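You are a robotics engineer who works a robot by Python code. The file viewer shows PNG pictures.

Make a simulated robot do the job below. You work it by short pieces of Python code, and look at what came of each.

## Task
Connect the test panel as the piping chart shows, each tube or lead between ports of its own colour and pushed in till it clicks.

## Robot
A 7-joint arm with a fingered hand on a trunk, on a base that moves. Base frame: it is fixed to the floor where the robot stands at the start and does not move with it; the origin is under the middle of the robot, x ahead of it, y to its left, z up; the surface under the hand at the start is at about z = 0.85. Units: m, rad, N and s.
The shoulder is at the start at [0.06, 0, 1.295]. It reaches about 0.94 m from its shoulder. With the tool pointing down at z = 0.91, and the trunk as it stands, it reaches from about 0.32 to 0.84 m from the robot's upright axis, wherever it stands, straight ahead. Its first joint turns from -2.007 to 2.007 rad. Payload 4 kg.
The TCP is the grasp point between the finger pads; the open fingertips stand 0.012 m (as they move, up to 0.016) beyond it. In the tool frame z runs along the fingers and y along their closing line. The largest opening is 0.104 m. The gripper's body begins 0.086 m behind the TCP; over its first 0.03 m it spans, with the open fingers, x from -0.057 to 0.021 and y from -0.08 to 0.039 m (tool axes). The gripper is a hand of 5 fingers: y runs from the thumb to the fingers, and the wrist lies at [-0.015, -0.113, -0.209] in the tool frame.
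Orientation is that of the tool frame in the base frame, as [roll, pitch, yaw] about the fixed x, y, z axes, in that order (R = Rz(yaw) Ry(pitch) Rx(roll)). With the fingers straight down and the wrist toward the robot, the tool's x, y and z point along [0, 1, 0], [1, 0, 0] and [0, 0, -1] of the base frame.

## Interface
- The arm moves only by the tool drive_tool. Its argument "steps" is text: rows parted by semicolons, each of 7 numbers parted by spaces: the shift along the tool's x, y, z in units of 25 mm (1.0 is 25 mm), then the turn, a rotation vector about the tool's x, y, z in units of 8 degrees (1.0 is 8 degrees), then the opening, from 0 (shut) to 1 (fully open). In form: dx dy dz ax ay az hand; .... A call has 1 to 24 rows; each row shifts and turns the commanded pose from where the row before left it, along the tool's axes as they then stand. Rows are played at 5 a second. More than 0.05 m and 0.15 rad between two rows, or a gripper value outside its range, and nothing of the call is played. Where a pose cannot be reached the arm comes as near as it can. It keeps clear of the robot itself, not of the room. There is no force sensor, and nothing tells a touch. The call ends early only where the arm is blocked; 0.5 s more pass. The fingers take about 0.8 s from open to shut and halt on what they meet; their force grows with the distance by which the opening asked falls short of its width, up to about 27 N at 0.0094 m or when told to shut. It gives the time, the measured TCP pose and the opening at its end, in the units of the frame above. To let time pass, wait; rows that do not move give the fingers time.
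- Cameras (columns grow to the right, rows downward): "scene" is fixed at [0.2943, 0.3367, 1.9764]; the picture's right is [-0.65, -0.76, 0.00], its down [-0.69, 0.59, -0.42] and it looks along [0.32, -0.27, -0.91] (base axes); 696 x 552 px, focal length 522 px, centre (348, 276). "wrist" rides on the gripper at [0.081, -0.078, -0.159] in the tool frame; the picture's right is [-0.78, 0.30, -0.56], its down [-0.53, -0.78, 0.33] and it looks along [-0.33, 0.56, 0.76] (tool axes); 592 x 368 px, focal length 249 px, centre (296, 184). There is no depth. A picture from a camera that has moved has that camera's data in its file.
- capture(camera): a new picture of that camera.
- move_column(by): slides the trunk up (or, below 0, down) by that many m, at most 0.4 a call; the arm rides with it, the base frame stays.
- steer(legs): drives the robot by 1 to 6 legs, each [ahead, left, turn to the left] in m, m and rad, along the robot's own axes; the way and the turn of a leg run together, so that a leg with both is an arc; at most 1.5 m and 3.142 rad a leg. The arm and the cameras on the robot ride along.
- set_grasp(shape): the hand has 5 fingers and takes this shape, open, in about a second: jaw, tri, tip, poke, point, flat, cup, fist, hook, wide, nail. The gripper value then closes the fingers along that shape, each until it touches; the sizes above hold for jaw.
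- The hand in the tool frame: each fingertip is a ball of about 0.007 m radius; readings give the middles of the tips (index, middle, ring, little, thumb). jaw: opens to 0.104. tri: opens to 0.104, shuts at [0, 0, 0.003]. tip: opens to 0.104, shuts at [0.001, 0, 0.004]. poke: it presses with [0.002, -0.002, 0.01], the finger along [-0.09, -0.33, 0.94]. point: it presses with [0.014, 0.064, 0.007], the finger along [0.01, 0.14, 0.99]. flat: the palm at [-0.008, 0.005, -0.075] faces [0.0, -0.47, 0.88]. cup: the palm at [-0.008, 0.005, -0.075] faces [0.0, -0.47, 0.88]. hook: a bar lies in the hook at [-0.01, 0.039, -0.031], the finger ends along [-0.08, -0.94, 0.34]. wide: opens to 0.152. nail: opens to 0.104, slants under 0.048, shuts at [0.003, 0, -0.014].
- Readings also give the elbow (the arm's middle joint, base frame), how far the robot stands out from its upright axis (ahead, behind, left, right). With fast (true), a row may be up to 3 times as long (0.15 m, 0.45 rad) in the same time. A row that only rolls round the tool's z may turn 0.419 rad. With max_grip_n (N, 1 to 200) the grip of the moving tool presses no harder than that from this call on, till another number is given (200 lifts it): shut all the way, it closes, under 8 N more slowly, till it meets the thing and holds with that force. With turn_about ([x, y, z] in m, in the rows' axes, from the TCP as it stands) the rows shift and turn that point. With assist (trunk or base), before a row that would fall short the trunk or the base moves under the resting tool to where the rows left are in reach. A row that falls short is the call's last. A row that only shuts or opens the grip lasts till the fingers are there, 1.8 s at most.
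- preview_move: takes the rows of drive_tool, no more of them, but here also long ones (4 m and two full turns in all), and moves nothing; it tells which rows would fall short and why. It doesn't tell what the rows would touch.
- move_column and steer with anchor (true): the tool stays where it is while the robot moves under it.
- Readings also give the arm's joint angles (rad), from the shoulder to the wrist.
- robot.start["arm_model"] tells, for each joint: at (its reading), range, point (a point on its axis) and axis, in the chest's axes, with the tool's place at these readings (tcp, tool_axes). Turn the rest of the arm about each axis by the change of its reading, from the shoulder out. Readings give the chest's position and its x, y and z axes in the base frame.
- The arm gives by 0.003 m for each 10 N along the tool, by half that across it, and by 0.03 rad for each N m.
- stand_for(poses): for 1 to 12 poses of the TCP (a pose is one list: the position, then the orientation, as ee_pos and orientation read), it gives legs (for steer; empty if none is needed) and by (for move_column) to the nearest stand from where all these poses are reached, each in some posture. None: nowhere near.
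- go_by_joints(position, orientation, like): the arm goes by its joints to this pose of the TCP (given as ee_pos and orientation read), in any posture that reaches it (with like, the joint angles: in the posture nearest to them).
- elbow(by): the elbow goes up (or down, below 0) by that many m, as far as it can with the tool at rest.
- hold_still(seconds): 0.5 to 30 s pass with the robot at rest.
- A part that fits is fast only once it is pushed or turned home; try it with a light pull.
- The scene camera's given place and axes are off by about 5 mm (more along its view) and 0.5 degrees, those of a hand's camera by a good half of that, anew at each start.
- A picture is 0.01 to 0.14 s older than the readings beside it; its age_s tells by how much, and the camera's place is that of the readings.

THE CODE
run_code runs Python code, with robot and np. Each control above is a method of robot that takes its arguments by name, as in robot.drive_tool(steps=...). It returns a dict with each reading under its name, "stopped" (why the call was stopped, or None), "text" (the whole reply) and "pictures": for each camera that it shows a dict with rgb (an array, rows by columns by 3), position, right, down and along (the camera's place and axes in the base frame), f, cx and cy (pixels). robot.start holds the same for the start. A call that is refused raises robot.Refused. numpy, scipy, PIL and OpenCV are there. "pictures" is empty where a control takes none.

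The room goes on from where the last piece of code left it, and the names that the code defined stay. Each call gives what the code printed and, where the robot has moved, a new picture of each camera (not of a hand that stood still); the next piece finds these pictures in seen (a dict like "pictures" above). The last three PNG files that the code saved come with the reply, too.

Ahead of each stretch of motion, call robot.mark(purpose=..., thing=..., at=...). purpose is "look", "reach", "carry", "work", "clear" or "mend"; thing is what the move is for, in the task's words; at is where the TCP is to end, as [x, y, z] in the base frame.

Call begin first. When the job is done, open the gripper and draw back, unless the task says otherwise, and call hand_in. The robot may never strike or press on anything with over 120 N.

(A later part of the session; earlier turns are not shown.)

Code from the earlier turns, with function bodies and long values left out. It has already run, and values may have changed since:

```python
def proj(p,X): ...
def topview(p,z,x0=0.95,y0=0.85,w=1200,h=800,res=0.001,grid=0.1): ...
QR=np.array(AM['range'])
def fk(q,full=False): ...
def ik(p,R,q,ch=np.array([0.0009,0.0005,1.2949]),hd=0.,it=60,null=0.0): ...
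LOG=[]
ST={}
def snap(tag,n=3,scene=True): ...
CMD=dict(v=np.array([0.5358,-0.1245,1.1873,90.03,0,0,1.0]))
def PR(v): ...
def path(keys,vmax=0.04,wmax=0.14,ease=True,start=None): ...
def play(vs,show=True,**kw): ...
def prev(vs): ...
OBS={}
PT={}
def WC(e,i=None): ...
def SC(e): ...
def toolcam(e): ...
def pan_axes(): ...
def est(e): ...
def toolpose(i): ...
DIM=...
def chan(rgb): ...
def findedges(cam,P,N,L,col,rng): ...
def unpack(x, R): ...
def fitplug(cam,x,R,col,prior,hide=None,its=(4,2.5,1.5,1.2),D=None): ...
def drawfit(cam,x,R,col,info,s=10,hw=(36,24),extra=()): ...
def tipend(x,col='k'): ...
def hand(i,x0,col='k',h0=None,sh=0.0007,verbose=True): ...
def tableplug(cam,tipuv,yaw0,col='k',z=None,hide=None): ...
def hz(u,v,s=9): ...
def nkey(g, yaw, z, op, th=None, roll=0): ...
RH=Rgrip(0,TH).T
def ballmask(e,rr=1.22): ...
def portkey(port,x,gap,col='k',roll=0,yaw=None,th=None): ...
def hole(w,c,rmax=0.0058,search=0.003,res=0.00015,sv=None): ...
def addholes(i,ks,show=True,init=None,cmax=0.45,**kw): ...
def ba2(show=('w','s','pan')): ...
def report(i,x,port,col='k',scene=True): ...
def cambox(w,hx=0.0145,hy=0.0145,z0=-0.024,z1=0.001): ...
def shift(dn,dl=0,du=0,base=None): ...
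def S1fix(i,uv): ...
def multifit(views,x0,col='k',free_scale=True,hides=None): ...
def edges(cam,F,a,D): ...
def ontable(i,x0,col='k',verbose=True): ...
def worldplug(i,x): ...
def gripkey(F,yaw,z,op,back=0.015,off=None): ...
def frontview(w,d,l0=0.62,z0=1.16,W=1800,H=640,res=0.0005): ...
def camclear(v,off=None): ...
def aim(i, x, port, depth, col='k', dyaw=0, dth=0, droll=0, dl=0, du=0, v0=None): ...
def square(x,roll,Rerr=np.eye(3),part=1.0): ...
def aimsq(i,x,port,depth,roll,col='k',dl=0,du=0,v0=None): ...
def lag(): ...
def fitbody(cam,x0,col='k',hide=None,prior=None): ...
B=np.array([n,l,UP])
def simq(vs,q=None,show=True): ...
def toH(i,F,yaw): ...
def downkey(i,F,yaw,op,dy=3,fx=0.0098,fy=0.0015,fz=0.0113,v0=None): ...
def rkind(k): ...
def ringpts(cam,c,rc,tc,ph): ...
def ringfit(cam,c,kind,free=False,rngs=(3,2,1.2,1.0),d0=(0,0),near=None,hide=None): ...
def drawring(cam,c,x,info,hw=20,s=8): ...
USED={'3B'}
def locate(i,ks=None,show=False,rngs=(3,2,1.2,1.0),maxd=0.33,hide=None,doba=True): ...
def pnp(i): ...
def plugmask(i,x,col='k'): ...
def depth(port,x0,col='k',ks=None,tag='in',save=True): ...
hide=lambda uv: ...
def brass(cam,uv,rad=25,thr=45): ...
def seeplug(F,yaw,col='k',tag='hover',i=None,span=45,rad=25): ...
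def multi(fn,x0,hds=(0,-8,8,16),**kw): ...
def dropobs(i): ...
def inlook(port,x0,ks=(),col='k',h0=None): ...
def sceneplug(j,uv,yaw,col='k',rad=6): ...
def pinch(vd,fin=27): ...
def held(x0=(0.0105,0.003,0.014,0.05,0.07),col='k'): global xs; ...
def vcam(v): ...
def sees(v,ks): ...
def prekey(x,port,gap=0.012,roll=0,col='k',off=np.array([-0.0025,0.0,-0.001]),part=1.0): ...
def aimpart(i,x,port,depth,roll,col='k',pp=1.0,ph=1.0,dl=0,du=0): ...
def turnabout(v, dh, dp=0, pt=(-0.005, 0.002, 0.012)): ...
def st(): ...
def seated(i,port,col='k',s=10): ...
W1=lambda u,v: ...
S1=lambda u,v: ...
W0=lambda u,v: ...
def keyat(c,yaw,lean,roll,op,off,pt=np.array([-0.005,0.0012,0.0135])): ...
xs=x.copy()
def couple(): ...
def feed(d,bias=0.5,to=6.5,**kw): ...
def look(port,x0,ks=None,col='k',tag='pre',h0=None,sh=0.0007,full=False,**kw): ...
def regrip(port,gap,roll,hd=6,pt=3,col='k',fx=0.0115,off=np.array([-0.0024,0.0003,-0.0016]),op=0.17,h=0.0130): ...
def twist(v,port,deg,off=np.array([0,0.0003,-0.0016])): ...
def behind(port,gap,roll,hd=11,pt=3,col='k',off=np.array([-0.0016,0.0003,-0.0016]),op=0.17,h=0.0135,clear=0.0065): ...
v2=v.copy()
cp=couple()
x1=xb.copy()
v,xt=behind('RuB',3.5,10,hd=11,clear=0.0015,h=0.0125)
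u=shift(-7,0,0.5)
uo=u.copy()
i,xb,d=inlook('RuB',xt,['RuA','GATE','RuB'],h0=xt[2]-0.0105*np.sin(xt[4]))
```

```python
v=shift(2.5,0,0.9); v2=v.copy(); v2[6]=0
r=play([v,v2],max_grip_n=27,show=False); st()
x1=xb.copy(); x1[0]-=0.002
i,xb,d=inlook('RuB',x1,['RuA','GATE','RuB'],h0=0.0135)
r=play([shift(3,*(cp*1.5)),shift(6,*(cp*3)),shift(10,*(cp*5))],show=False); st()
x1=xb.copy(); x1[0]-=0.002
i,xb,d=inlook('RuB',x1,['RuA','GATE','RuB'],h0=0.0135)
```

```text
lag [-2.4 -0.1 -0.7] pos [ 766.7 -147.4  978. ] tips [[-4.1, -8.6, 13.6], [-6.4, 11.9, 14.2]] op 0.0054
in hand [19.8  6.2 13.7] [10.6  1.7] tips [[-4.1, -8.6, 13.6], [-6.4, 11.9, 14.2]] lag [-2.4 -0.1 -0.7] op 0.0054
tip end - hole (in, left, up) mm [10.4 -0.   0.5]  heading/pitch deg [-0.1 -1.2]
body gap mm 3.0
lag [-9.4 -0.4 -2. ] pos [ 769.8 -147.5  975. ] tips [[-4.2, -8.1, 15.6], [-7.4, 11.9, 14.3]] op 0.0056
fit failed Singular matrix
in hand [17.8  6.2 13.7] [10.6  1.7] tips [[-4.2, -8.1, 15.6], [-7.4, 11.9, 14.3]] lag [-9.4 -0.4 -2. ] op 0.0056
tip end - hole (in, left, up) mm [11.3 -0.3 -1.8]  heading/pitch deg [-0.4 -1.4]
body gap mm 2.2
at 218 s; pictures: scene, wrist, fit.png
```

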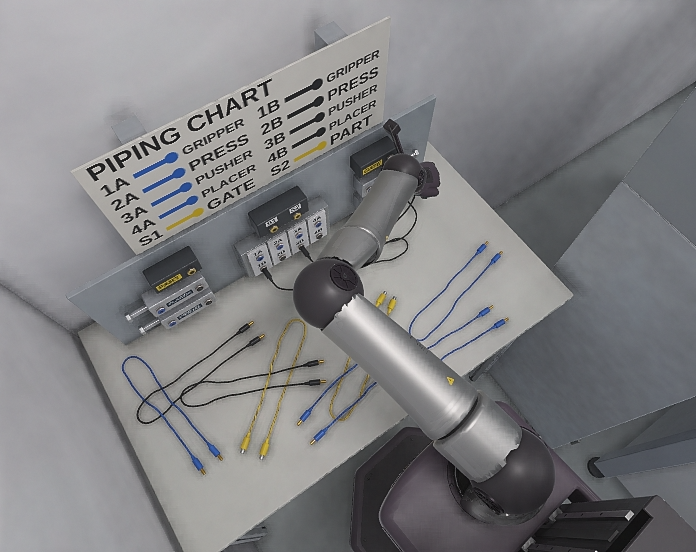

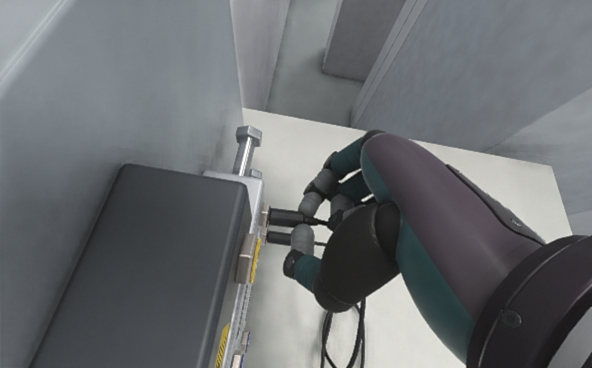

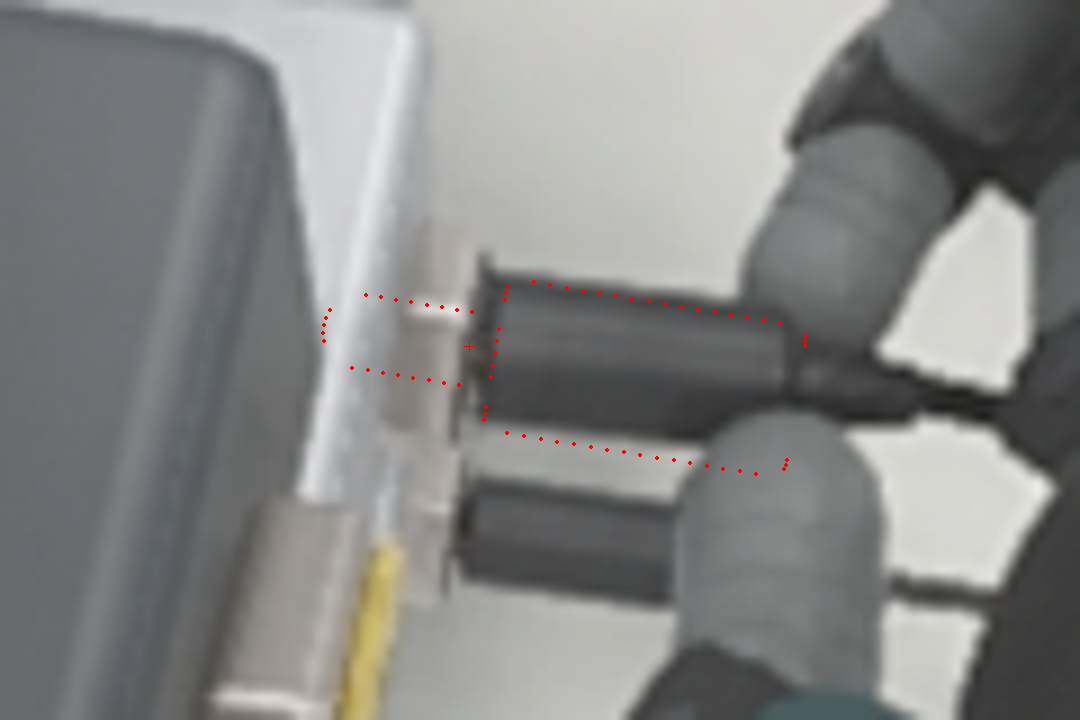

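```python
r=play([shift(1.5,0,-0.3),shift(-4,0,0.8),shift(-9.5,0,1.5)],show=False); st()
x1=xb.copy(); x1[0]+=0.003; x1[3]+=0.03
i,xb,d=inlook('RuB',x1,['RuA','GATE','RuB'],h0=0.0135)
topview(SC(LOG[i]),0.856,x0=0.95,y0=0.7,w=1400,h=800,res=0.00085).save('top.png')
```

```text
lag [-1.9  1.1 -3.2] pos [ 767.8 -146.   975.3] tips [[-2.9, -7.6, 14.6], [-5.5, 12.5, 15.3]] op 0.0046
fit failed Singular matrix
in hand [20.8  6.2 13.7] [12.3  1.7] tips [[-2.9, -7.6, 14.6], [-5.5, 12.5, 15.3]] lag [-1.9  1.1 -3.2] op 0.0046
tip end - hole (in, left, up) mm [12.5  2.1  0.5]  heading/pitch deg [ 1.5 -1. ]
body gap mm 1.0
at 219 s; pictures: scene, wrist, fit.png, top.png
```

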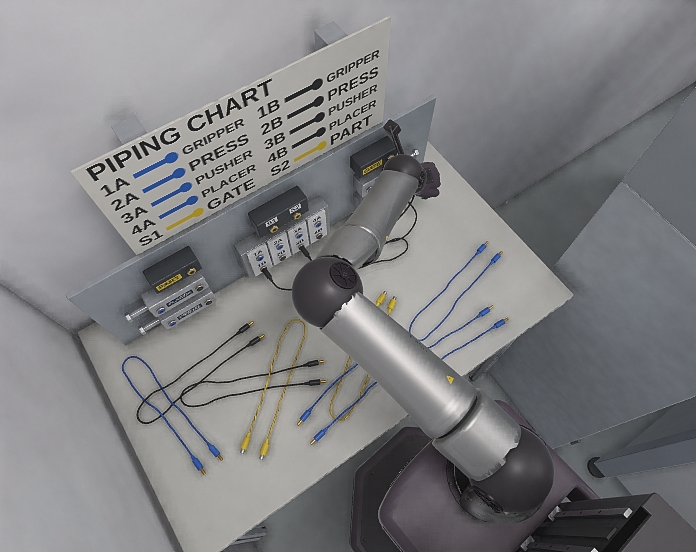

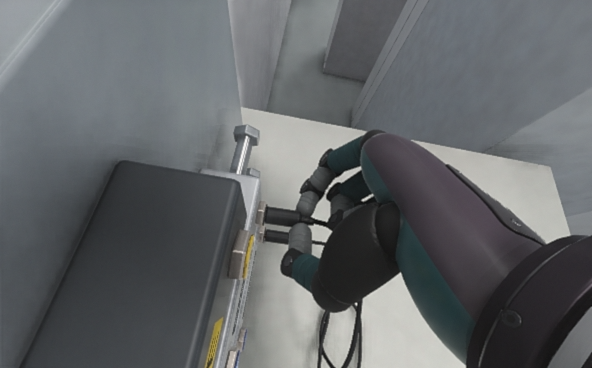

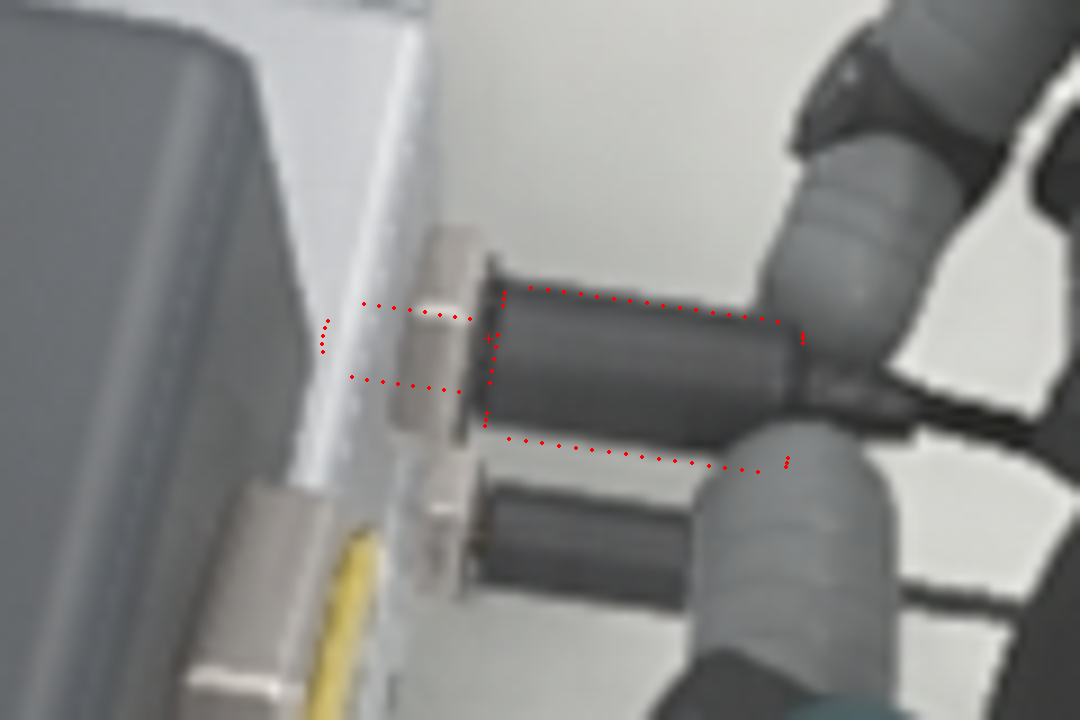

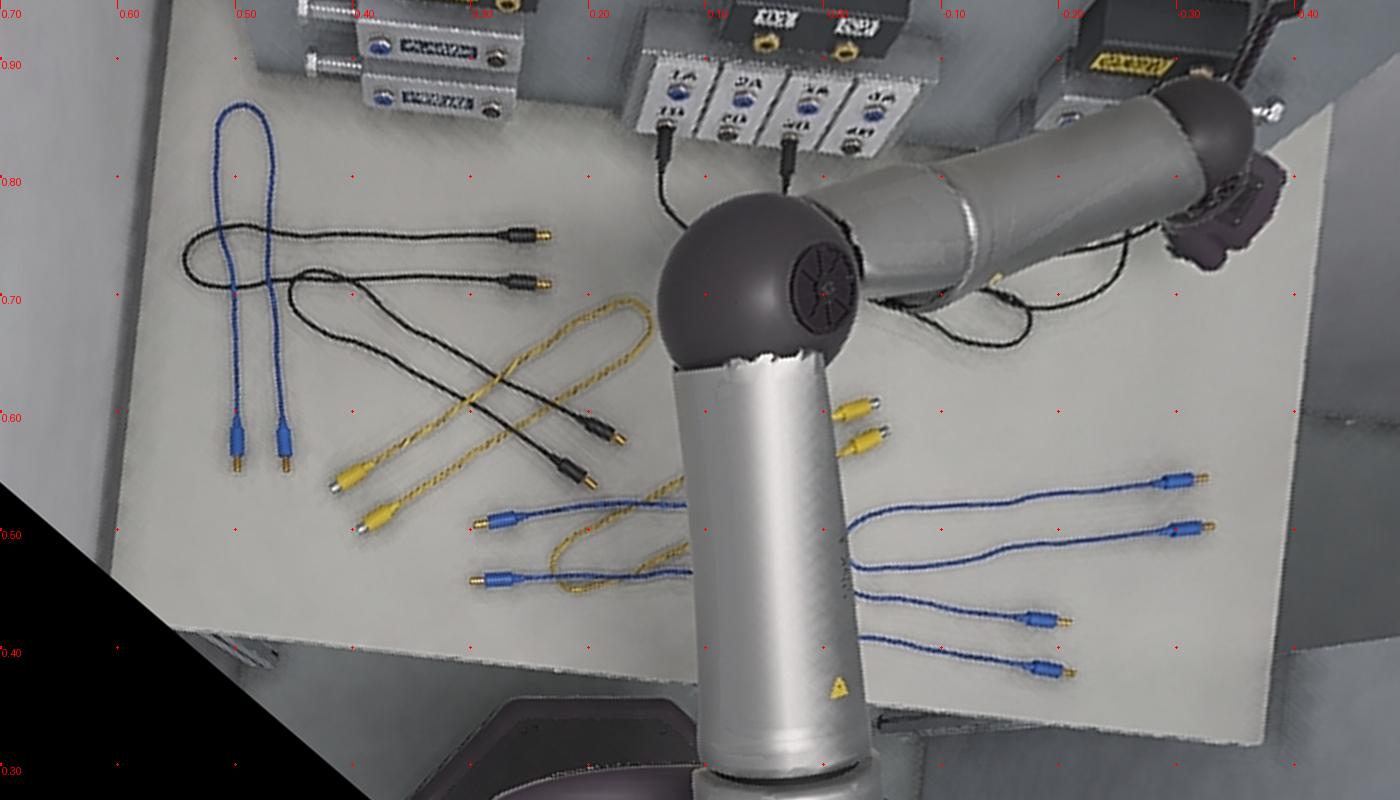

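```python
USED.add('RuB')
j=len(LOG)-1; s=SC(LOG[j]); F,yw=sceneplug(j,proj(s,PT['tK2a']),-122)
hov=np.array(gripkey(F,yw+3,0.872,0.23))
vp=shift(-2); vo=shift(-1.5); vo[6]=0.2
k1=shift(-18,4,20,base=vo); k1[5]=6
k2=np.array([0.665,-0.12,1.02,-35,30,0,0.23]); k3=np.array([0.605,0.10,0.96,-95,30,0,0.23]); k4=hov.copy(); k4[2]=0.90; k4[3]+=4; k4[1]-=0.012
vs=path([k1,k2,k3,k4,hov],start=vo,vmax=0.045); prev([vo]+vs); qs=simq(vs)
def armpts(q):
    pp,RR,P,A=fk(q,True); return np.array(P)+np.array(ST['r']['chest position'])
print(armpts(qs[-1]).round(3))
```

```text
scene plug front [0.58   0.1794 0.8558] heading -117.0
17 rows: would fall short: row 15, 16, 17 (row 15: joint 6, 7 at its end (1 is at the shoulder); short by 0.012 m and 0.035 rad; another posture of the arm reaches the last pose; with assist the robot looks for a place from which the rows are in reach)
fingertips at the last pose, as now bent (base frame): [[0.578, 0.194, 0.885], [0.601, 0.222, 0.918], [0.61, 0.236, 0.916], [0.616, 0.248, 0.914], [0.597, 0.188, 0.886]]
[  0.735  -0.225   0.995 -17.337  24.983   6.835] [-0.21  1.25 -1.14  1.48  1.    0.55  1.04] 0.0
[  0.707  -0.2     1.009 -20.169  26.159   3.098] [-0.35  1.24 -1.21  1.63  0.96  0.51  1.13] 0.0
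[  0.685  -0.164   1.017 -26.319  28.332   1.068] [-0.53  1.31 -1.31  1.74  0.92  0.56  1.34] 0.0
[  0.668  -0.127   1.02  -33.508  29.922   0.042] [-0.67  1.4  -1.39  1.78  0.87  0.7   1.57] 0.0
[  0.655  -0.093   1.019 -40.98   30.      0.   ] [-0.76  1.46 -1.44  1.77  0.82  0.87  1.76] 0.0
[  0.646  -0.064   1.016 -48.458  30.      0.   ] [-0.82  1.5  -1.46  1.74  0.79  1.03  1.94] 0.0
[  0.638  -0.038   1.011 -55.936  30.      0.   ] [-0.85  1.53 -1.47  1.69  0.76  1.18  2.09] 0.0
[  0.632  -0.013   1.004 -63.414  30.      0.   ] [-0.86  1.54 -1.46  1.63  0.74  1.32  2.24] 0.0
[  0.626   0.011   0.996 -70.892  30.      0.   ] [-0.86  1.55 -1.44  1.57  0.73  1.44  2.39] 0.0
[  0.62    0.036   0.987 -78.369  30.      0.   ] [-0.85  1.54 -1.41  1.5   0.74  1.56  2.54] 0.0
[  0.614   0.063   0.976 -85.847  30.      0.   ] [-0.84  1.54 -1.37  1.45  0.75  1.66  2.7 ] 0.0
[  0.607   0.093   0.963 -93.324  30.      0.   ] [-0.84  1.53 -1.32  1.39  0.79  1.75  2.86] 0.0
[   0.597    0.127    0.945 -100.35    30.       0.   ] [-0.85  1.57 -1.32  1.35  0.89  1.84  2.99] 0.0031
[   0.588    0.159    0.92  -106.218   30.       0.   ] [-0.9   1.75 -1.46  1.32  1.14  2.    2.99] 0.0264
[   0.586    0.183    0.886 -112.191   30.       0.   ] [-0.89  1.82 -1.47  1.24  1.29  2.    2.99] 0.0786
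[   0.586    0.188    0.872 -114.      30.       0.   ] [-0.87  1.84 -1.46  1.21  1.34  2.    2.99] 0.094
[[0.201 0.119 1.106]
 [0.201 0.119 1.206]
 [0.266 0.197 1.179]
 [0.418 0.378 1.114]
 [0.52  0.338 1.092]
 [0.737 0.253 1.046]
 [0.69  0.241 0.995]]
at 219 s; pictures: scene, wrist
```

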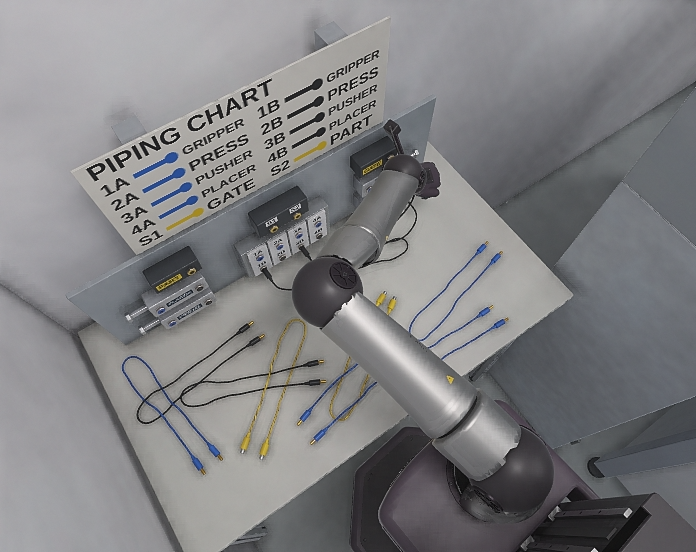

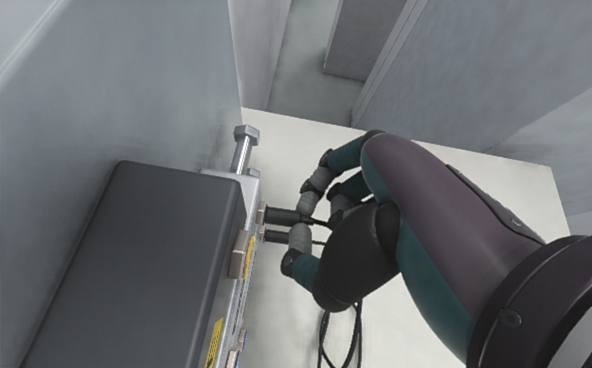

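```python
rng=np.random.default_rng(0); ch=np.array(ST['r']['chest position'])
def postures(v,N=40):
    out=[]
    for k in range(N):
        q0=QR[:,0]+(QR[:,1]-QR[:,0])*rng.uniform(0.15,0.85,7); q0[:4]=[rng.uniform(-1,1),rng.uniform(0.7,1.6),rng.uniform(-1.2,1.2),1.6]
        q,er=ik(*PR(v),q0,ch,0,it=120,null=0.3)
        if er<1e-3:
            m=np.minimum(q-QR[:,0],QR[:,1]-q).min(); key=(np.sign(q[4]),np.sign(q[5]),np.sign(q[6]))
            out.append((m,key,q))
    best={}
    for m,key,q in out:
        if key not in best or m>best[key][0]: best[key]=(m,q)
    for key,(m,q) in best.items(): print('margin',round(m,2),q.round(2),'elbow',armpts(q)[3].round(2))
    return best
b=postures(hov)
for keys in ([k1,[0.68,-0.11,1.03,0,34,0,0.23],[0.64,0.06,1.01,-5,34,0,0.23],[0.61,0.15,0.97,-50,30,0,0.23],k4,hov],):
    vs=path(keys,start=vo,vmax=0.045); prev([vo]+vs); qs=simq(vs)
```

```text
margin 0.5 [-0.02  1.29  0.38  1.22 -0.28  1.51 -2.12] elbow [0.54 0.12 1.3 ]
margin 0.3 [ 0.28  1.52  0.97  1.22  2.33 -1.7   1.34] elbow [0.54 0.02 1.22]
margin 0.3 [-0.71  1.47 -0.88  1.22 -2.33 -1.7   0.34] elbow [0.46 0.35 1.24]
24 rows: every row is in reach
fingertips at the last pose, as now bent (base frame): [[0.577, 0.194, 0.885], [0.601, 0.222, 0.918], [0.609, 0.236, 0.915], [0.616, 0.248, 0.914], [0.597, 0.188, 0.886]]
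[  0.734  -0.225   0.995 -17.337  24.983   6.649] [-0.21  1.25 -1.14  1.49  1.    0.55  1.04] 0.0
[  0.71   -0.196   1.015 -12.773  27.356   2.904] [-0.31  1.13 -1.11  1.69  1.02  0.37  0.89] 0.0
[ 0.696 -0.162  1.024 -5.866 30.949  1.079] [-0.28  0.89 -0.88  1.86  1.09  0.06  0.61] 0.0
[ 0.683 -0.12   1.03  -0.337 33.825  0.052] [-0.09  0.67 -0.52  2.01  0.97 -0.25  0.53] 0.0
[ 0.671 -0.078  1.029 -0.216 34.     0.   ] [-0.24  0.64 -0.56  2.09  1.08 -0.29  0.51] 0.0
[ 0.661 -0.035  1.025 -0.993 34.     0.   ] [-0.41  0.64 -0.61  2.14  1.28 -0.32  0.44] 0.0
[ 0.652  0.008  1.019 -2.264 34.     0.   ] [-0.55  0.65 -0.6   2.17  1.51 -0.38  0.34] 0.0
[ 0.642  0.051  1.012 -4.306 34.     0.   ] [-0.62  0.65 -0.52  2.17  1.72 -0.5   0.27] 0.0
[  0.632   0.088   1.002 -10.434  33.508   0.   ] [-0.62  0.66 -0.36  2.12  1.95 -0.68  0.22] 0.0
[  0.626   0.108   0.995 -18.27   32.587   0.   ] [-0.54  0.68 -0.19  2.03  2.1  -0.86  0.2 ] 0.0
[  0.621   0.122   0.989 -26.111  31.695   0.   ] [-0.45  0.72 -0.04  1.94  2.19 -1.02  0.23] 0.0
[  0.618   0.134   0.984 -33.963  30.904   0.   ] [-0.35  0.77  0.11  1.85  2.25 -1.16  0.29] 0.0
[  0.614   0.143   0.977 -41.83   30.29    0.   ] [-0.26  0.83  0.23  1.76  2.29 -1.28  0.37] 0.0
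[  0.61    0.15    0.97  -49.714  30.      0.   ] [-0.18  0.9   0.34  1.68  2.31 -1.39  0.46] 0.0
[  0.606   0.155   0.963 -57.603  30.      0.   ] [-0.11  0.96  0.43  1.61  2.34 -1.48  0.56] 0.0
[  0.602   0.158   0.957 -65.494  30.      0.   ] [-0.05  1.03  0.51  1.55  2.36 -1.55  0.65] 0.0
[  0.598   0.16    0.951 -73.384  30.      0.   ] [ 0.01  1.08  0.58  1.49  2.39 -1.6   0.75] 0.0
[  0.594   0.162   0.945 -81.275  30.      0.   ] [ 0.07  1.14  0.64  1.44  2.41 -1.64  0.86] 0.0
[  0.591   0.164   0.937 -89.165  30.      0.   ] [ 0.12  1.2   0.71  1.4   2.42 -1.67  0.96] 0.0
[  0.588   0.167   0.927 -97.056  30.      0.   ] [ 0.18  1.27  0.78  1.35  2.43 -1.69  1.07] 0.0
[   0.586    0.171    0.913 -104.946   30.       0.   ] [ 0.23  1.35  0.85  1.31  2.42 -1.7   1.19] 0.0
[   0.586    0.182    0.886 -112.303   30.       0.   ] [ 0.26  1.45  0.91  1.25  2.39 -1.69  1.29] 0.0
[   0.586    0.188    0.872 -114.      30.       0.   ] [ 0.27  1.51  0.95  1.22  2.36 -1.69  1.33] 0.0
at 219 s; pictures: scene, wrist
```

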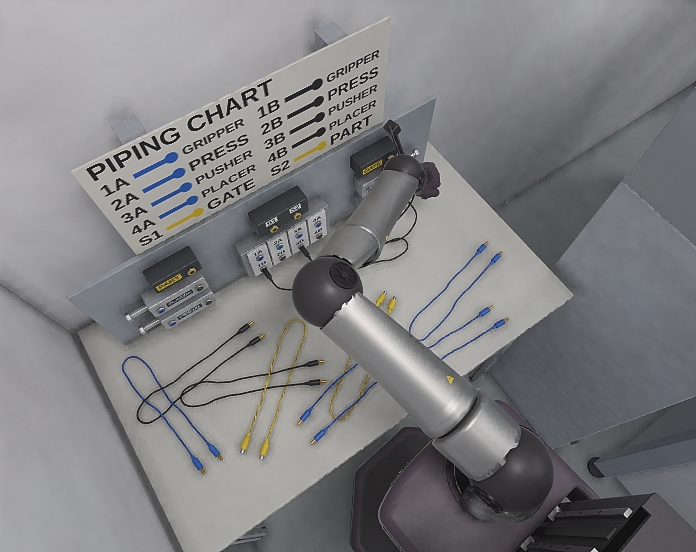

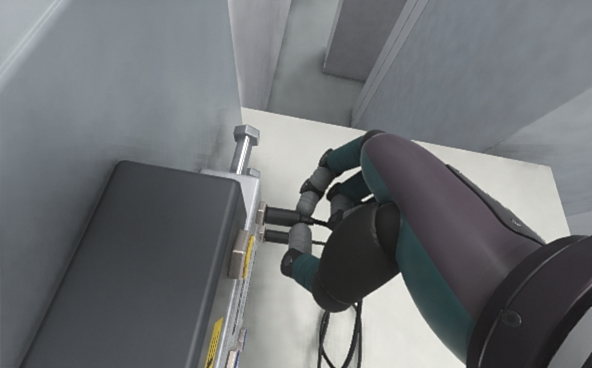

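```python
robot.mark(purpose='clear',thing='black tube in PUSHER black port',at=[float(a) for a in k1[:3]])
play([vp,vo],show=False,max_grip_n=200)
robot.mark(purpose='reach',thing='black tube for 2B-PRESS, first plug',at=[float(a) for a in hov[:3]])
r=play(vs)
i,x,F2,y2=seeplug(F,yw)
```

```text
t 225.9 pos [0.5835 0.1873 0.8707] err mm [-2.4 -0.8 -1.3] deg [ 0.04  0.01 -0.09] open 0.0237 q [ 0.01  1.29  0.42  1.23  2.83 -1.51  1.05] elb [0.5346, 0.1158, 1.303] chest [0.1418, 0.1206, 1.2068]
on table [  9.5   1.9 -16.1] [-3.8 -0.1] {'end': (5, -0.25), 'body': (11, 0.0), 'front': (6, 0.09), 'tip': (12, -0.09), 'rim': (5, -0.16), 'rear': (3, -0.65)} tips [[-4.9, -19.6, 13.5], [-4.1, 18.4, 14.4]]
plug front [0.5802 0.18   0.8558] heading -117.9 moved mm [0.2 0.6 0. ]
at 226 s; pictures: scene, wrist, fit.png
```

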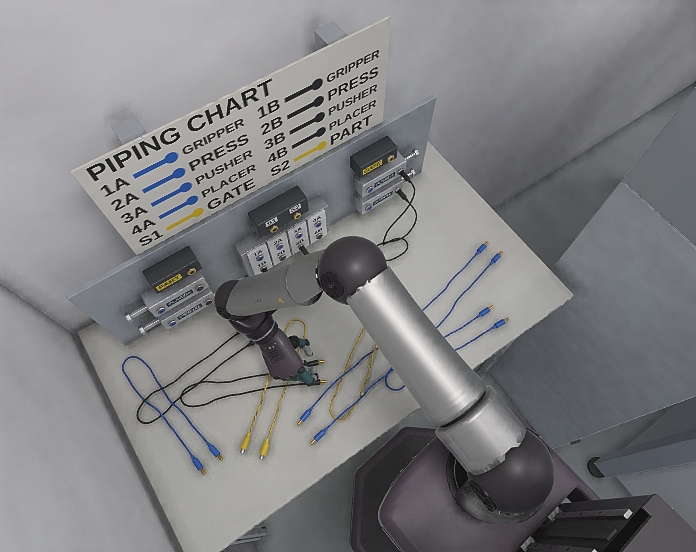

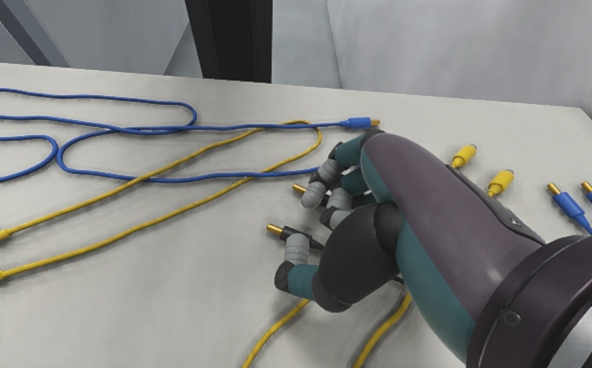

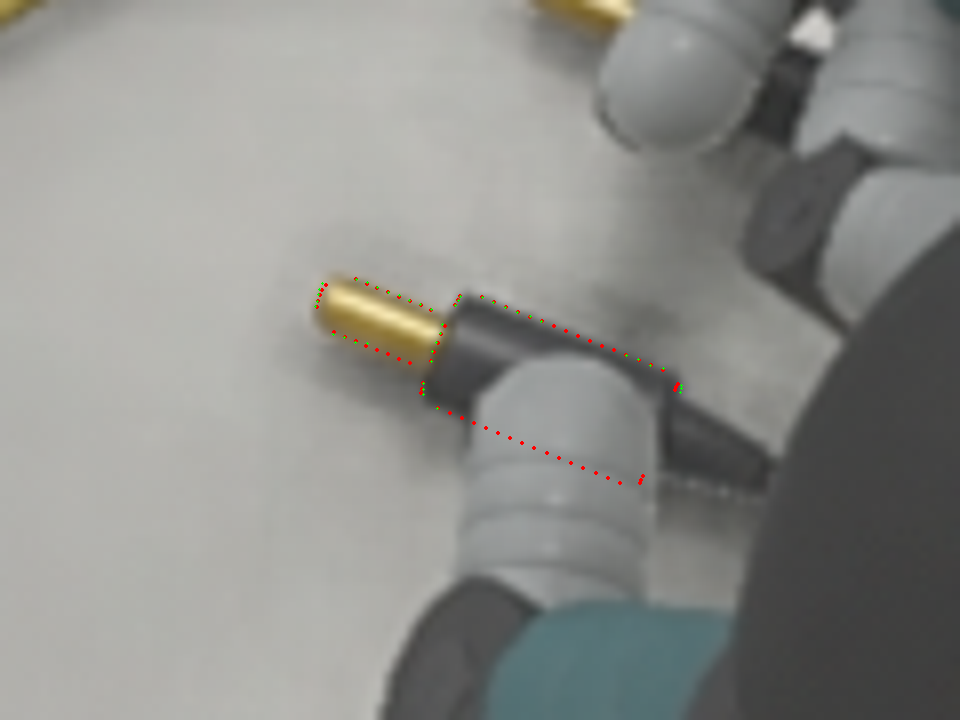

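```python
vd=downkey(i,F2,y2,0.23,dy=1,fx=0.012,fz=0.0125); print(vd.round(4)); prev([shift(0,0,7,base=vd),vd])
robot.mark(purpose='reach',thing='black tube for 2B-PRESS, first plug',at=[float(a) for a in vd[:3]])
r=pinch(vd,fin=24)
if r: i,x=held((0.012,0.003,0.013,0.03,0.03))
```

```text
[   0.5881    0.19      0.8434 -116.7646   30.        0.        0.23  ]
2 rows: every row is in reach
fingertips at the last pose, as now bent (base frame): [[0.571, 0.203, 0.856], [0.602, 0.217, 0.878], [0.614, 0.231, 0.877], [0.621, 0.243, 0.877], [0.605, 0.186, 0.857]]
t 226.9 pos [0.5851 0.1886 0.8429] err mm [-3.  -1.4 -0.5] deg [0.09 0.1  0.09] open 0.0236 q [ 0.07  1.38  0.52  1.17  2.74 -1.52  1.12] elb [0.542, 0.0959, 1.267] chest [0.1423, 0.12, 1.2037]
t 229.2 pos [0.5858 0.1895 0.8588] err mm [-2.3 -0.5 -0.6] deg [-0.16 -0.01  0.27] open 0.0037 q [ 0.1   1.38  0.58  1.19  2.69 -1.54  1.16] elb [0.5436, 0.0834, 1.2727] chest [0.1417, 0.1208, 1.2065]
fit [12.3  4.4 11.1] [5.3 2.1] {'end': (5, 0.08), 'body': (9, 0.01), 'front': (6, 0.09), 'tip': (16, -0.05), 'rim': (5, -0.19), 'rear': (3, 0.1)}
tips [[-1.9, -7.2, 13.7], [-4.8, 13.8, 14.2]] op 0.0037
at 229 s; pictures: scene, wrist, fit.png
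```

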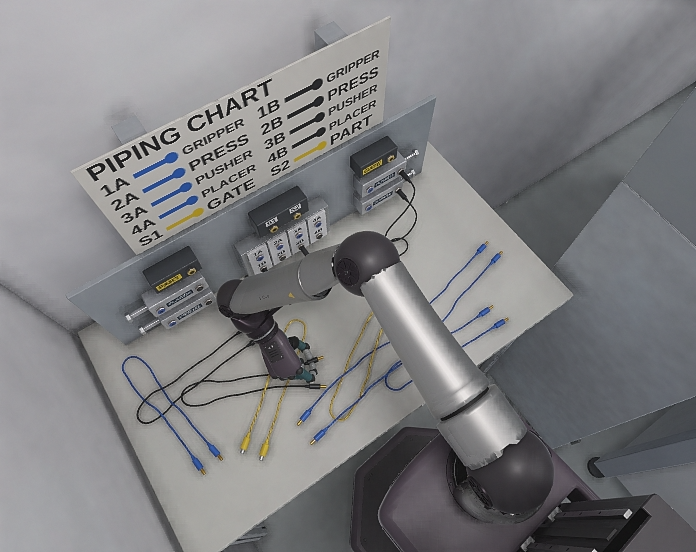

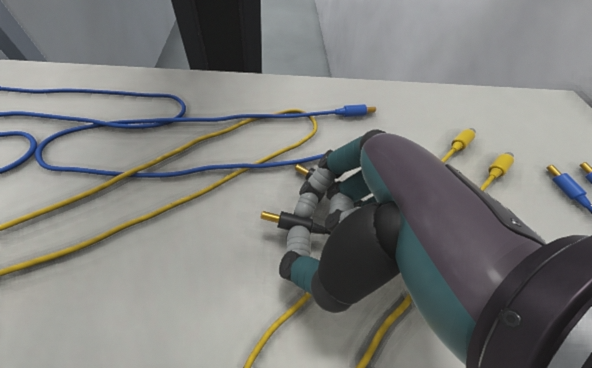

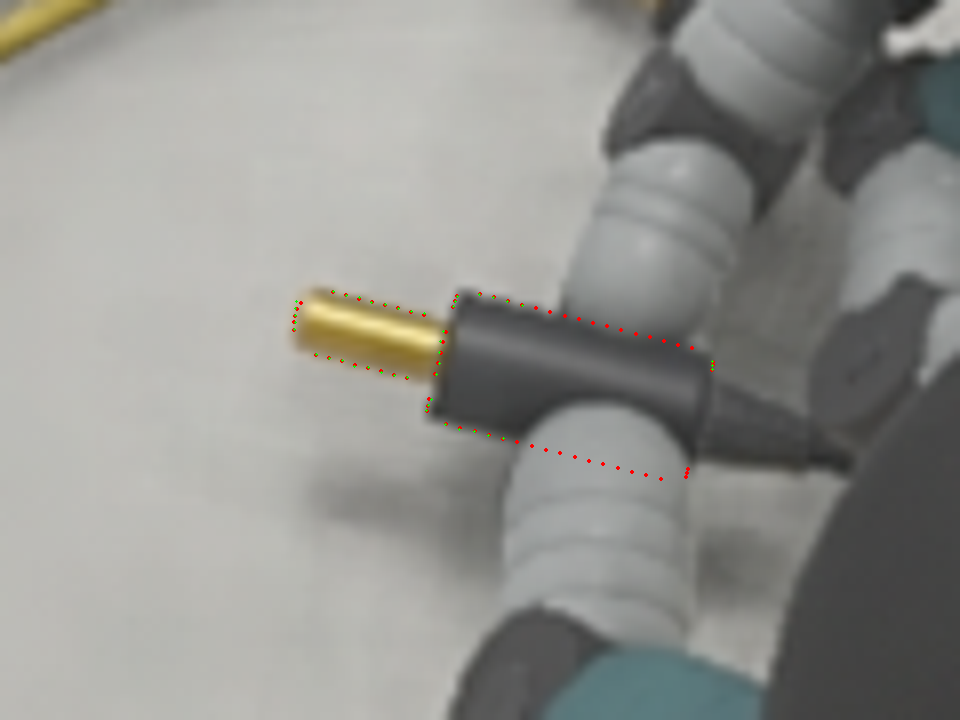

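```python
xx=x.copy(); xx[4]+=0.03
for roll in (25,32,38,45):
    pk=prekey(xx,'4B',gap=0.011,roll=roll); print(roll,pk.round(3),camclear(pk),camclear(shift(28,base=pk)),(B@vcam(shift(24,base=pk))['position']).round(3))
pk=prekey(xx,'4B',gap=0.011,roll=36)
k1=shift(-28,8,12,base=pk); k1[3]-=10; k1[5]=30
vs=path([[0.597,0.18,0.905,-105,30,0,0],[0.65,0.10,0.95,-58,30,10,0],k1,pk]); prev(vs); qs=simq(vs,show=False); print(qs[-1].round(2),[camclear(v) for v in vs])
```

```text
25 [  0.759   0.002   0.907 -11.983  23.756  25.      0.   ] 28.5 12.2 [0.79  0.081 1.095]
32 [  0.759   0.003   0.907 -12.383  22.919  32.      0.   ] 37.9 27.8 [0.79  0.059 1.094]
38 [  0.759   0.004   0.908 -12.857  22.093  38.      0.   ] 51.9 29.4 [0.79  0.041 1.09 ]
45 [  0.76    0.006   0.908 -13.625  20.936  45.      0.   ] 44.2 29.4 [0.79  0.02  1.084]
16 rows: every row is in reach
fingertips at the last pose, as now bent (base frame): [[0.754, -0.01, 0.913], [0.723, -0.016, 0.948], [0.705, -0.009, 0.95], [0.694, -0.006, 0.951], [0.755, 0.007, 0.926]]
[ 0.84  1.18  0.87  1.62  1.68 -0.74 -0.4 ] [np.float64(131.6), np.float64(122.9), np.float64(117.9), np.float64(117.4), np.float64(119.7), np.float64(123.1), np.float64(125.2), np.float64(125.7), np.float64(123.1), np.float64(115.7), np.float64(104.1), np.float64(89.6), np.float64(73.0), np.float64(58.0), np.float64(48.3), np.float64(46.9)]
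at 229 s; pictures: scene, wrist
```

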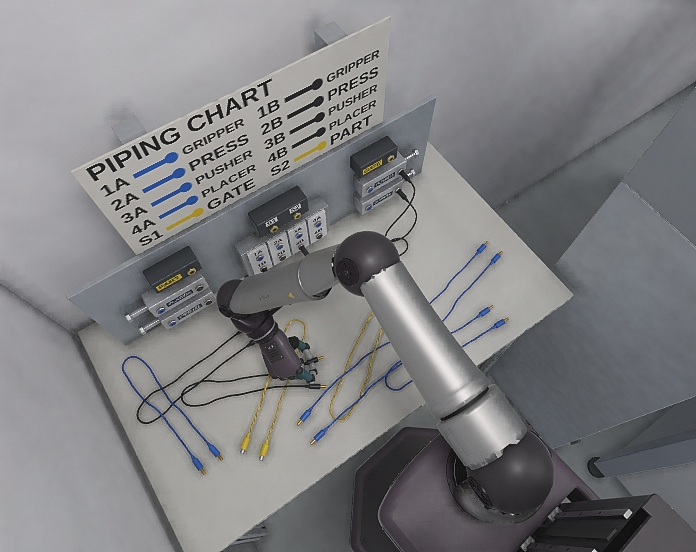

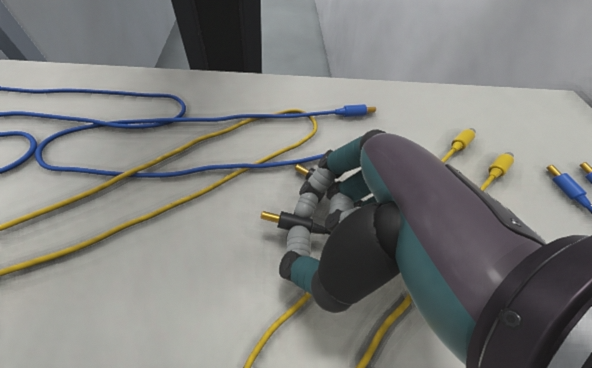

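```python
robot.mark(purpose='carry',thing='black tube to port 4B',at=[float(a) for a in pk[:3]])
r=play(vs)
def look(port,x0,ks=None,col='k',tag='pre',h0=None,sh=0.001,full=False,hds=(0,-6,6),**kw):
    global xs
    e=snap(tag+port); i=len(LOG)-1
    x,info=multi(lambda u:hand(i,u,col,h0=h0,sh=sh),x0,hds=hds)
    locate(i,ks,doba=full,hide=plugmask(i,x,col),**kw)
    if not full: pnp(i)
    d,F,a=report(i,x,port,col,False); w=WC(e,i); P=PT[port]
    if (i,'w',port) in OBS:
        r_=OBS[(i,'w',port)]-proj(w,P); los=B@(w['position']-P); pp=np.array([0,los[2],-los[1]]); pp/=np.linalg.norm(pp)
        J=(proj(w,P+B.T@pp*1e-3)-proj(w,P)); dd=r_@J/(J@J)*1e-3*0.7; d=d-pp*dd; print(' with own rim:',(d*1e3).round(1))
    tc=toolcam(e); p,R=toolpose(i); Pt=R.T@(P-p)
    drawfit(tc,x,RH,col,info,s=9,hw=(60,40),extra=[Pt]).save('fit.png')
    xs=x.copy(); xs[2]=x[2]-0.0105*np.sin(x[4]); e['x']=x; e['d']=d; e['cmd']=CMD['v'].copy()
    t=e['tips'][[0,4]]@RH; print(' tips',(t*1e3).round(1).tolist(),'height at pinch',round((x[2]-(x[0]-t[:,0].mean())*np.sin(x[4]))*1e3,1),'op',e['op'],'lag',lag()); return i,x,d
i,x,d=look('4B',x,['4A','4B','3A','2A','S2'],sh=0.0015)
```

```text
t 233.1 pos [0.7563 0.0032 0.9058] err mm [-3.1 -0.8 -1.8] deg [ 0.21  0.1  -0.13] open 0.0031 q [ 0.78  1.11  0.76  1.62  1.78 -0.65 -0.42] elb [0.4249, -0.1022, 1.3635] chest [0.1422, 0.1197, 1.2058]
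fit [13.3  3.6 11.9] [2.2 9. ] {'end': (5, 0.02), 'body': (9, 0.01), 'front': (6, -0.04), 'tip': (16, 0.12), 'rim': (5, 0.02), 'rear': (3, -0.04)}
resid {'4A': [0.2, 0.0], '4B': [-0.2, 0.0], '3A': [-0.1, -0.1]} nz [-0.2 -0.9  0.6 -0.3  0.2 -0.2]
tip end - hole (in, left, up) mm [-11.   -3.1  -0.2]  heading/pitch deg [-5.5  2.3]
 with own rim: [-11.   -3.   -0.2]
 tips [[-1.9, -7.2, 13.7], [-4.3, 13.5, 14.8]] height at pinch 9.3 op 0.0031 lag [-3.  -1.1 -1.8]
at 233 s; pictures: scene, wrist, fit.png
```

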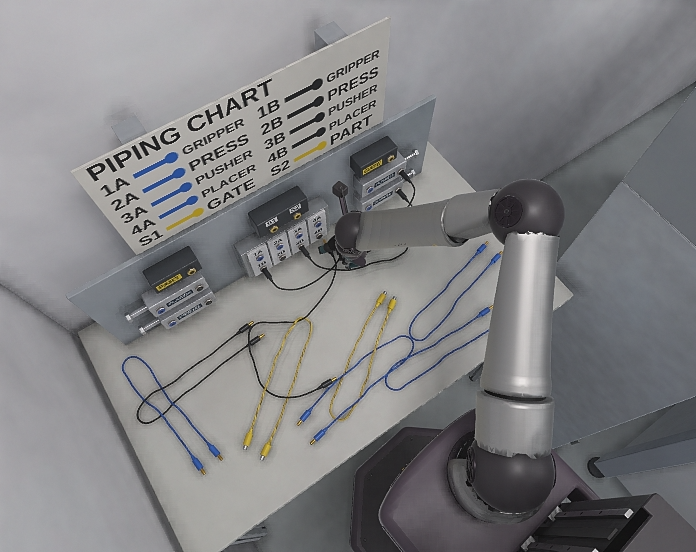

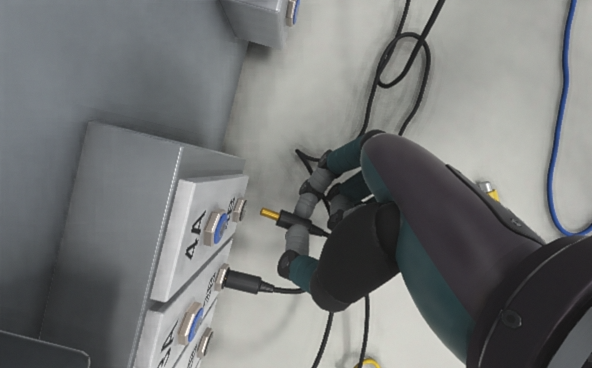

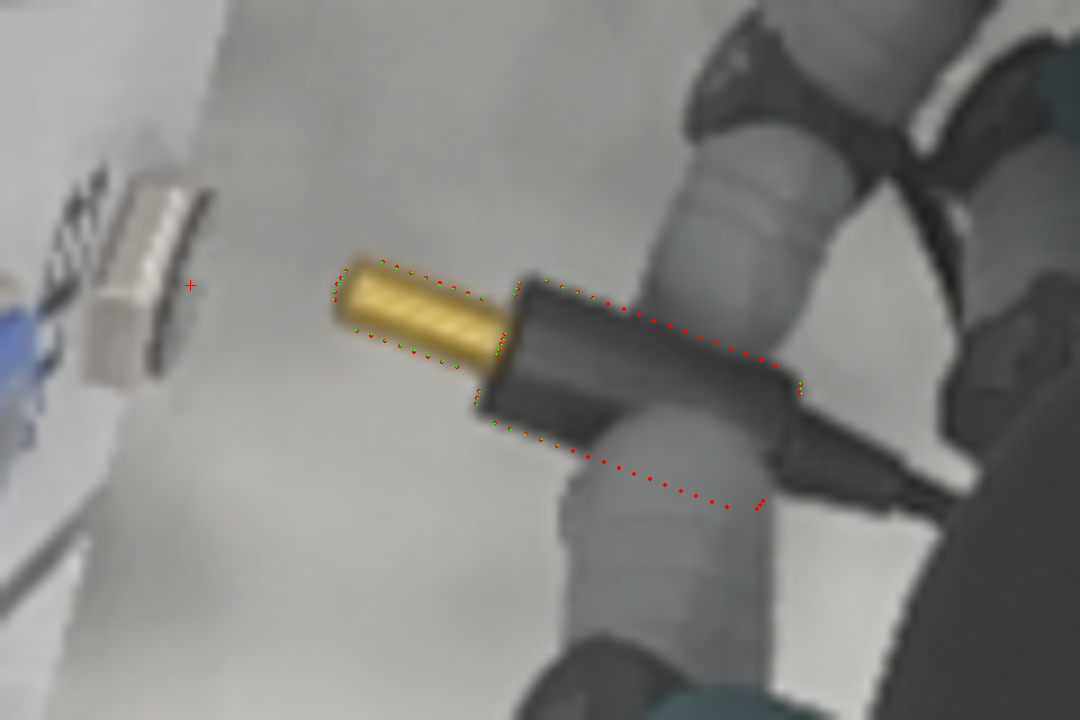

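```python
def closein(i,x,port,roll,ks,col='k',pp=0.85,gap=2.5,thing='black tube',**kw):
    v=aimpart(i,x,port,-gap,roll,col,pp=pp); cc=camclear(shift(gap+16,base=v)); print(v.round(4),'camera room',cc)
    if cc<4: return None,None,None
    robot.mark(purpose='work',thing=thing+' into port '+port,at=[float(a) for a in shift(gap+13,base=v)[:3]])
    play(path([v],vmax=0.008),show=False,**kw)
    return look(port,x,ks,col,hds=(0,))
i,x,d=closein(i,x,'4B',36,['4A','4B','3A','2A'])
```

```text
[ 0.7673  0.0039  0.9085 -8.9068 20.8272 36.      0.    ] camera room 22.2
fit [13.8  4.3 12.2] [ 6.2 11.9] {'end': (5, 0.05), 'body': (9, -0.14), 'front': (6, 0.0), 'tip': (16, 0.08), 'rim': (5, 0.0), 'rear': (3, 0.07)}
resid {'4B': [-0.0, -0.1]} nz [-0.1 -0.6  0.  -0.3  0.1 -0. ]
tip end - hole (in, left, up) mm [-2.1  0.4  1.5]  heading/pitch deg [0.2 5.7]
 with own rim: [-2.1  0.4  1.5]
 tips [[-0.0, -6.6, 14.4], [-3.8, 13.5, 14.9]] height at pinch 9.0 op 0.0032 lag [-2.5  0.  -1.7]
at 234 s; pictures: scene, wrist, fit.png
```

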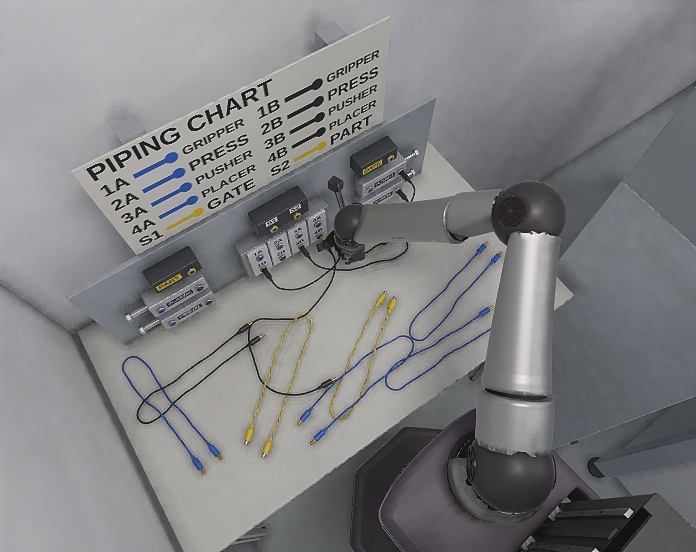

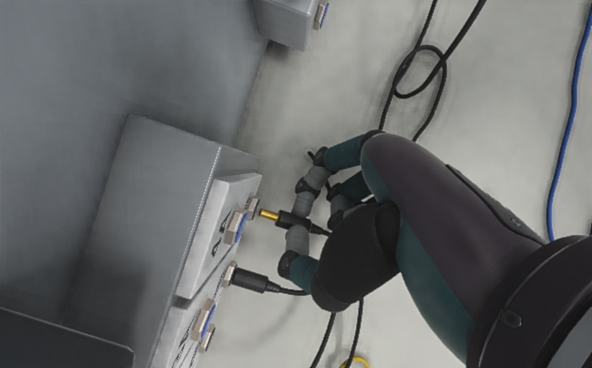

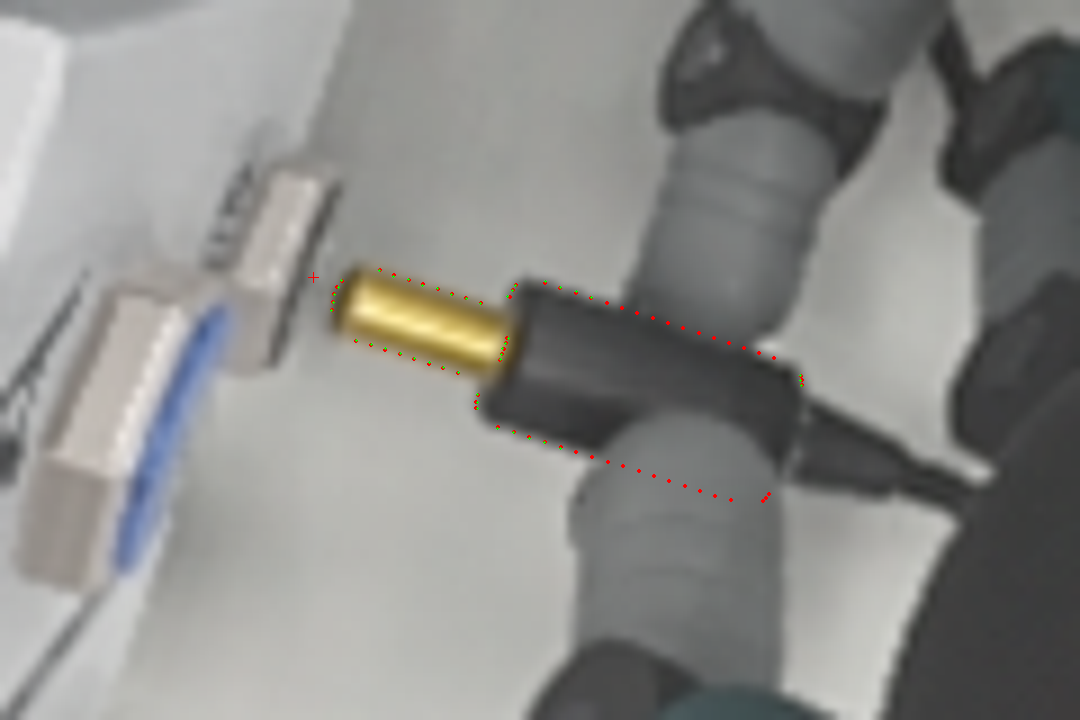

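```python
r=play([shift(0.6,-0.7,-1.5),shift(3.4,-0.7,-1.4),shift(5.5,-0.6,-0.3),shift(8,-0.5,0.9)])
i,xb,d=inlook('4B',x,['4A','4B','3A','2A'])
```

```text
t 235.4 pos [0.7722 0.0033 0.9067] err mm [-3.   0.7 -2.7] deg [ 0.09 -0.05 -0.06] open 0.0031 q [ 0.78  1.16  0.81  1.54  1.84 -0.7  -0.6 ] elb [0.4256, -0.1075, 1.3471] chest [0.142, 0.1197, 1.2059]
in hand [11.9  3.1 11.5] [-1.5  7.5] tips [[-2.7, -6.6, 14.4], [-3.5, 12.7, 14.9]] lag [-3.1  0.4 -2.7] op 0.0031
tip end - hole (in, left, up) mm [4.2 1.3 0.1]  heading/pitch deg [-3.1 -2.3]
body gap mm 9.2
at 236 s; pictures: scene, wrist, fit.png
```

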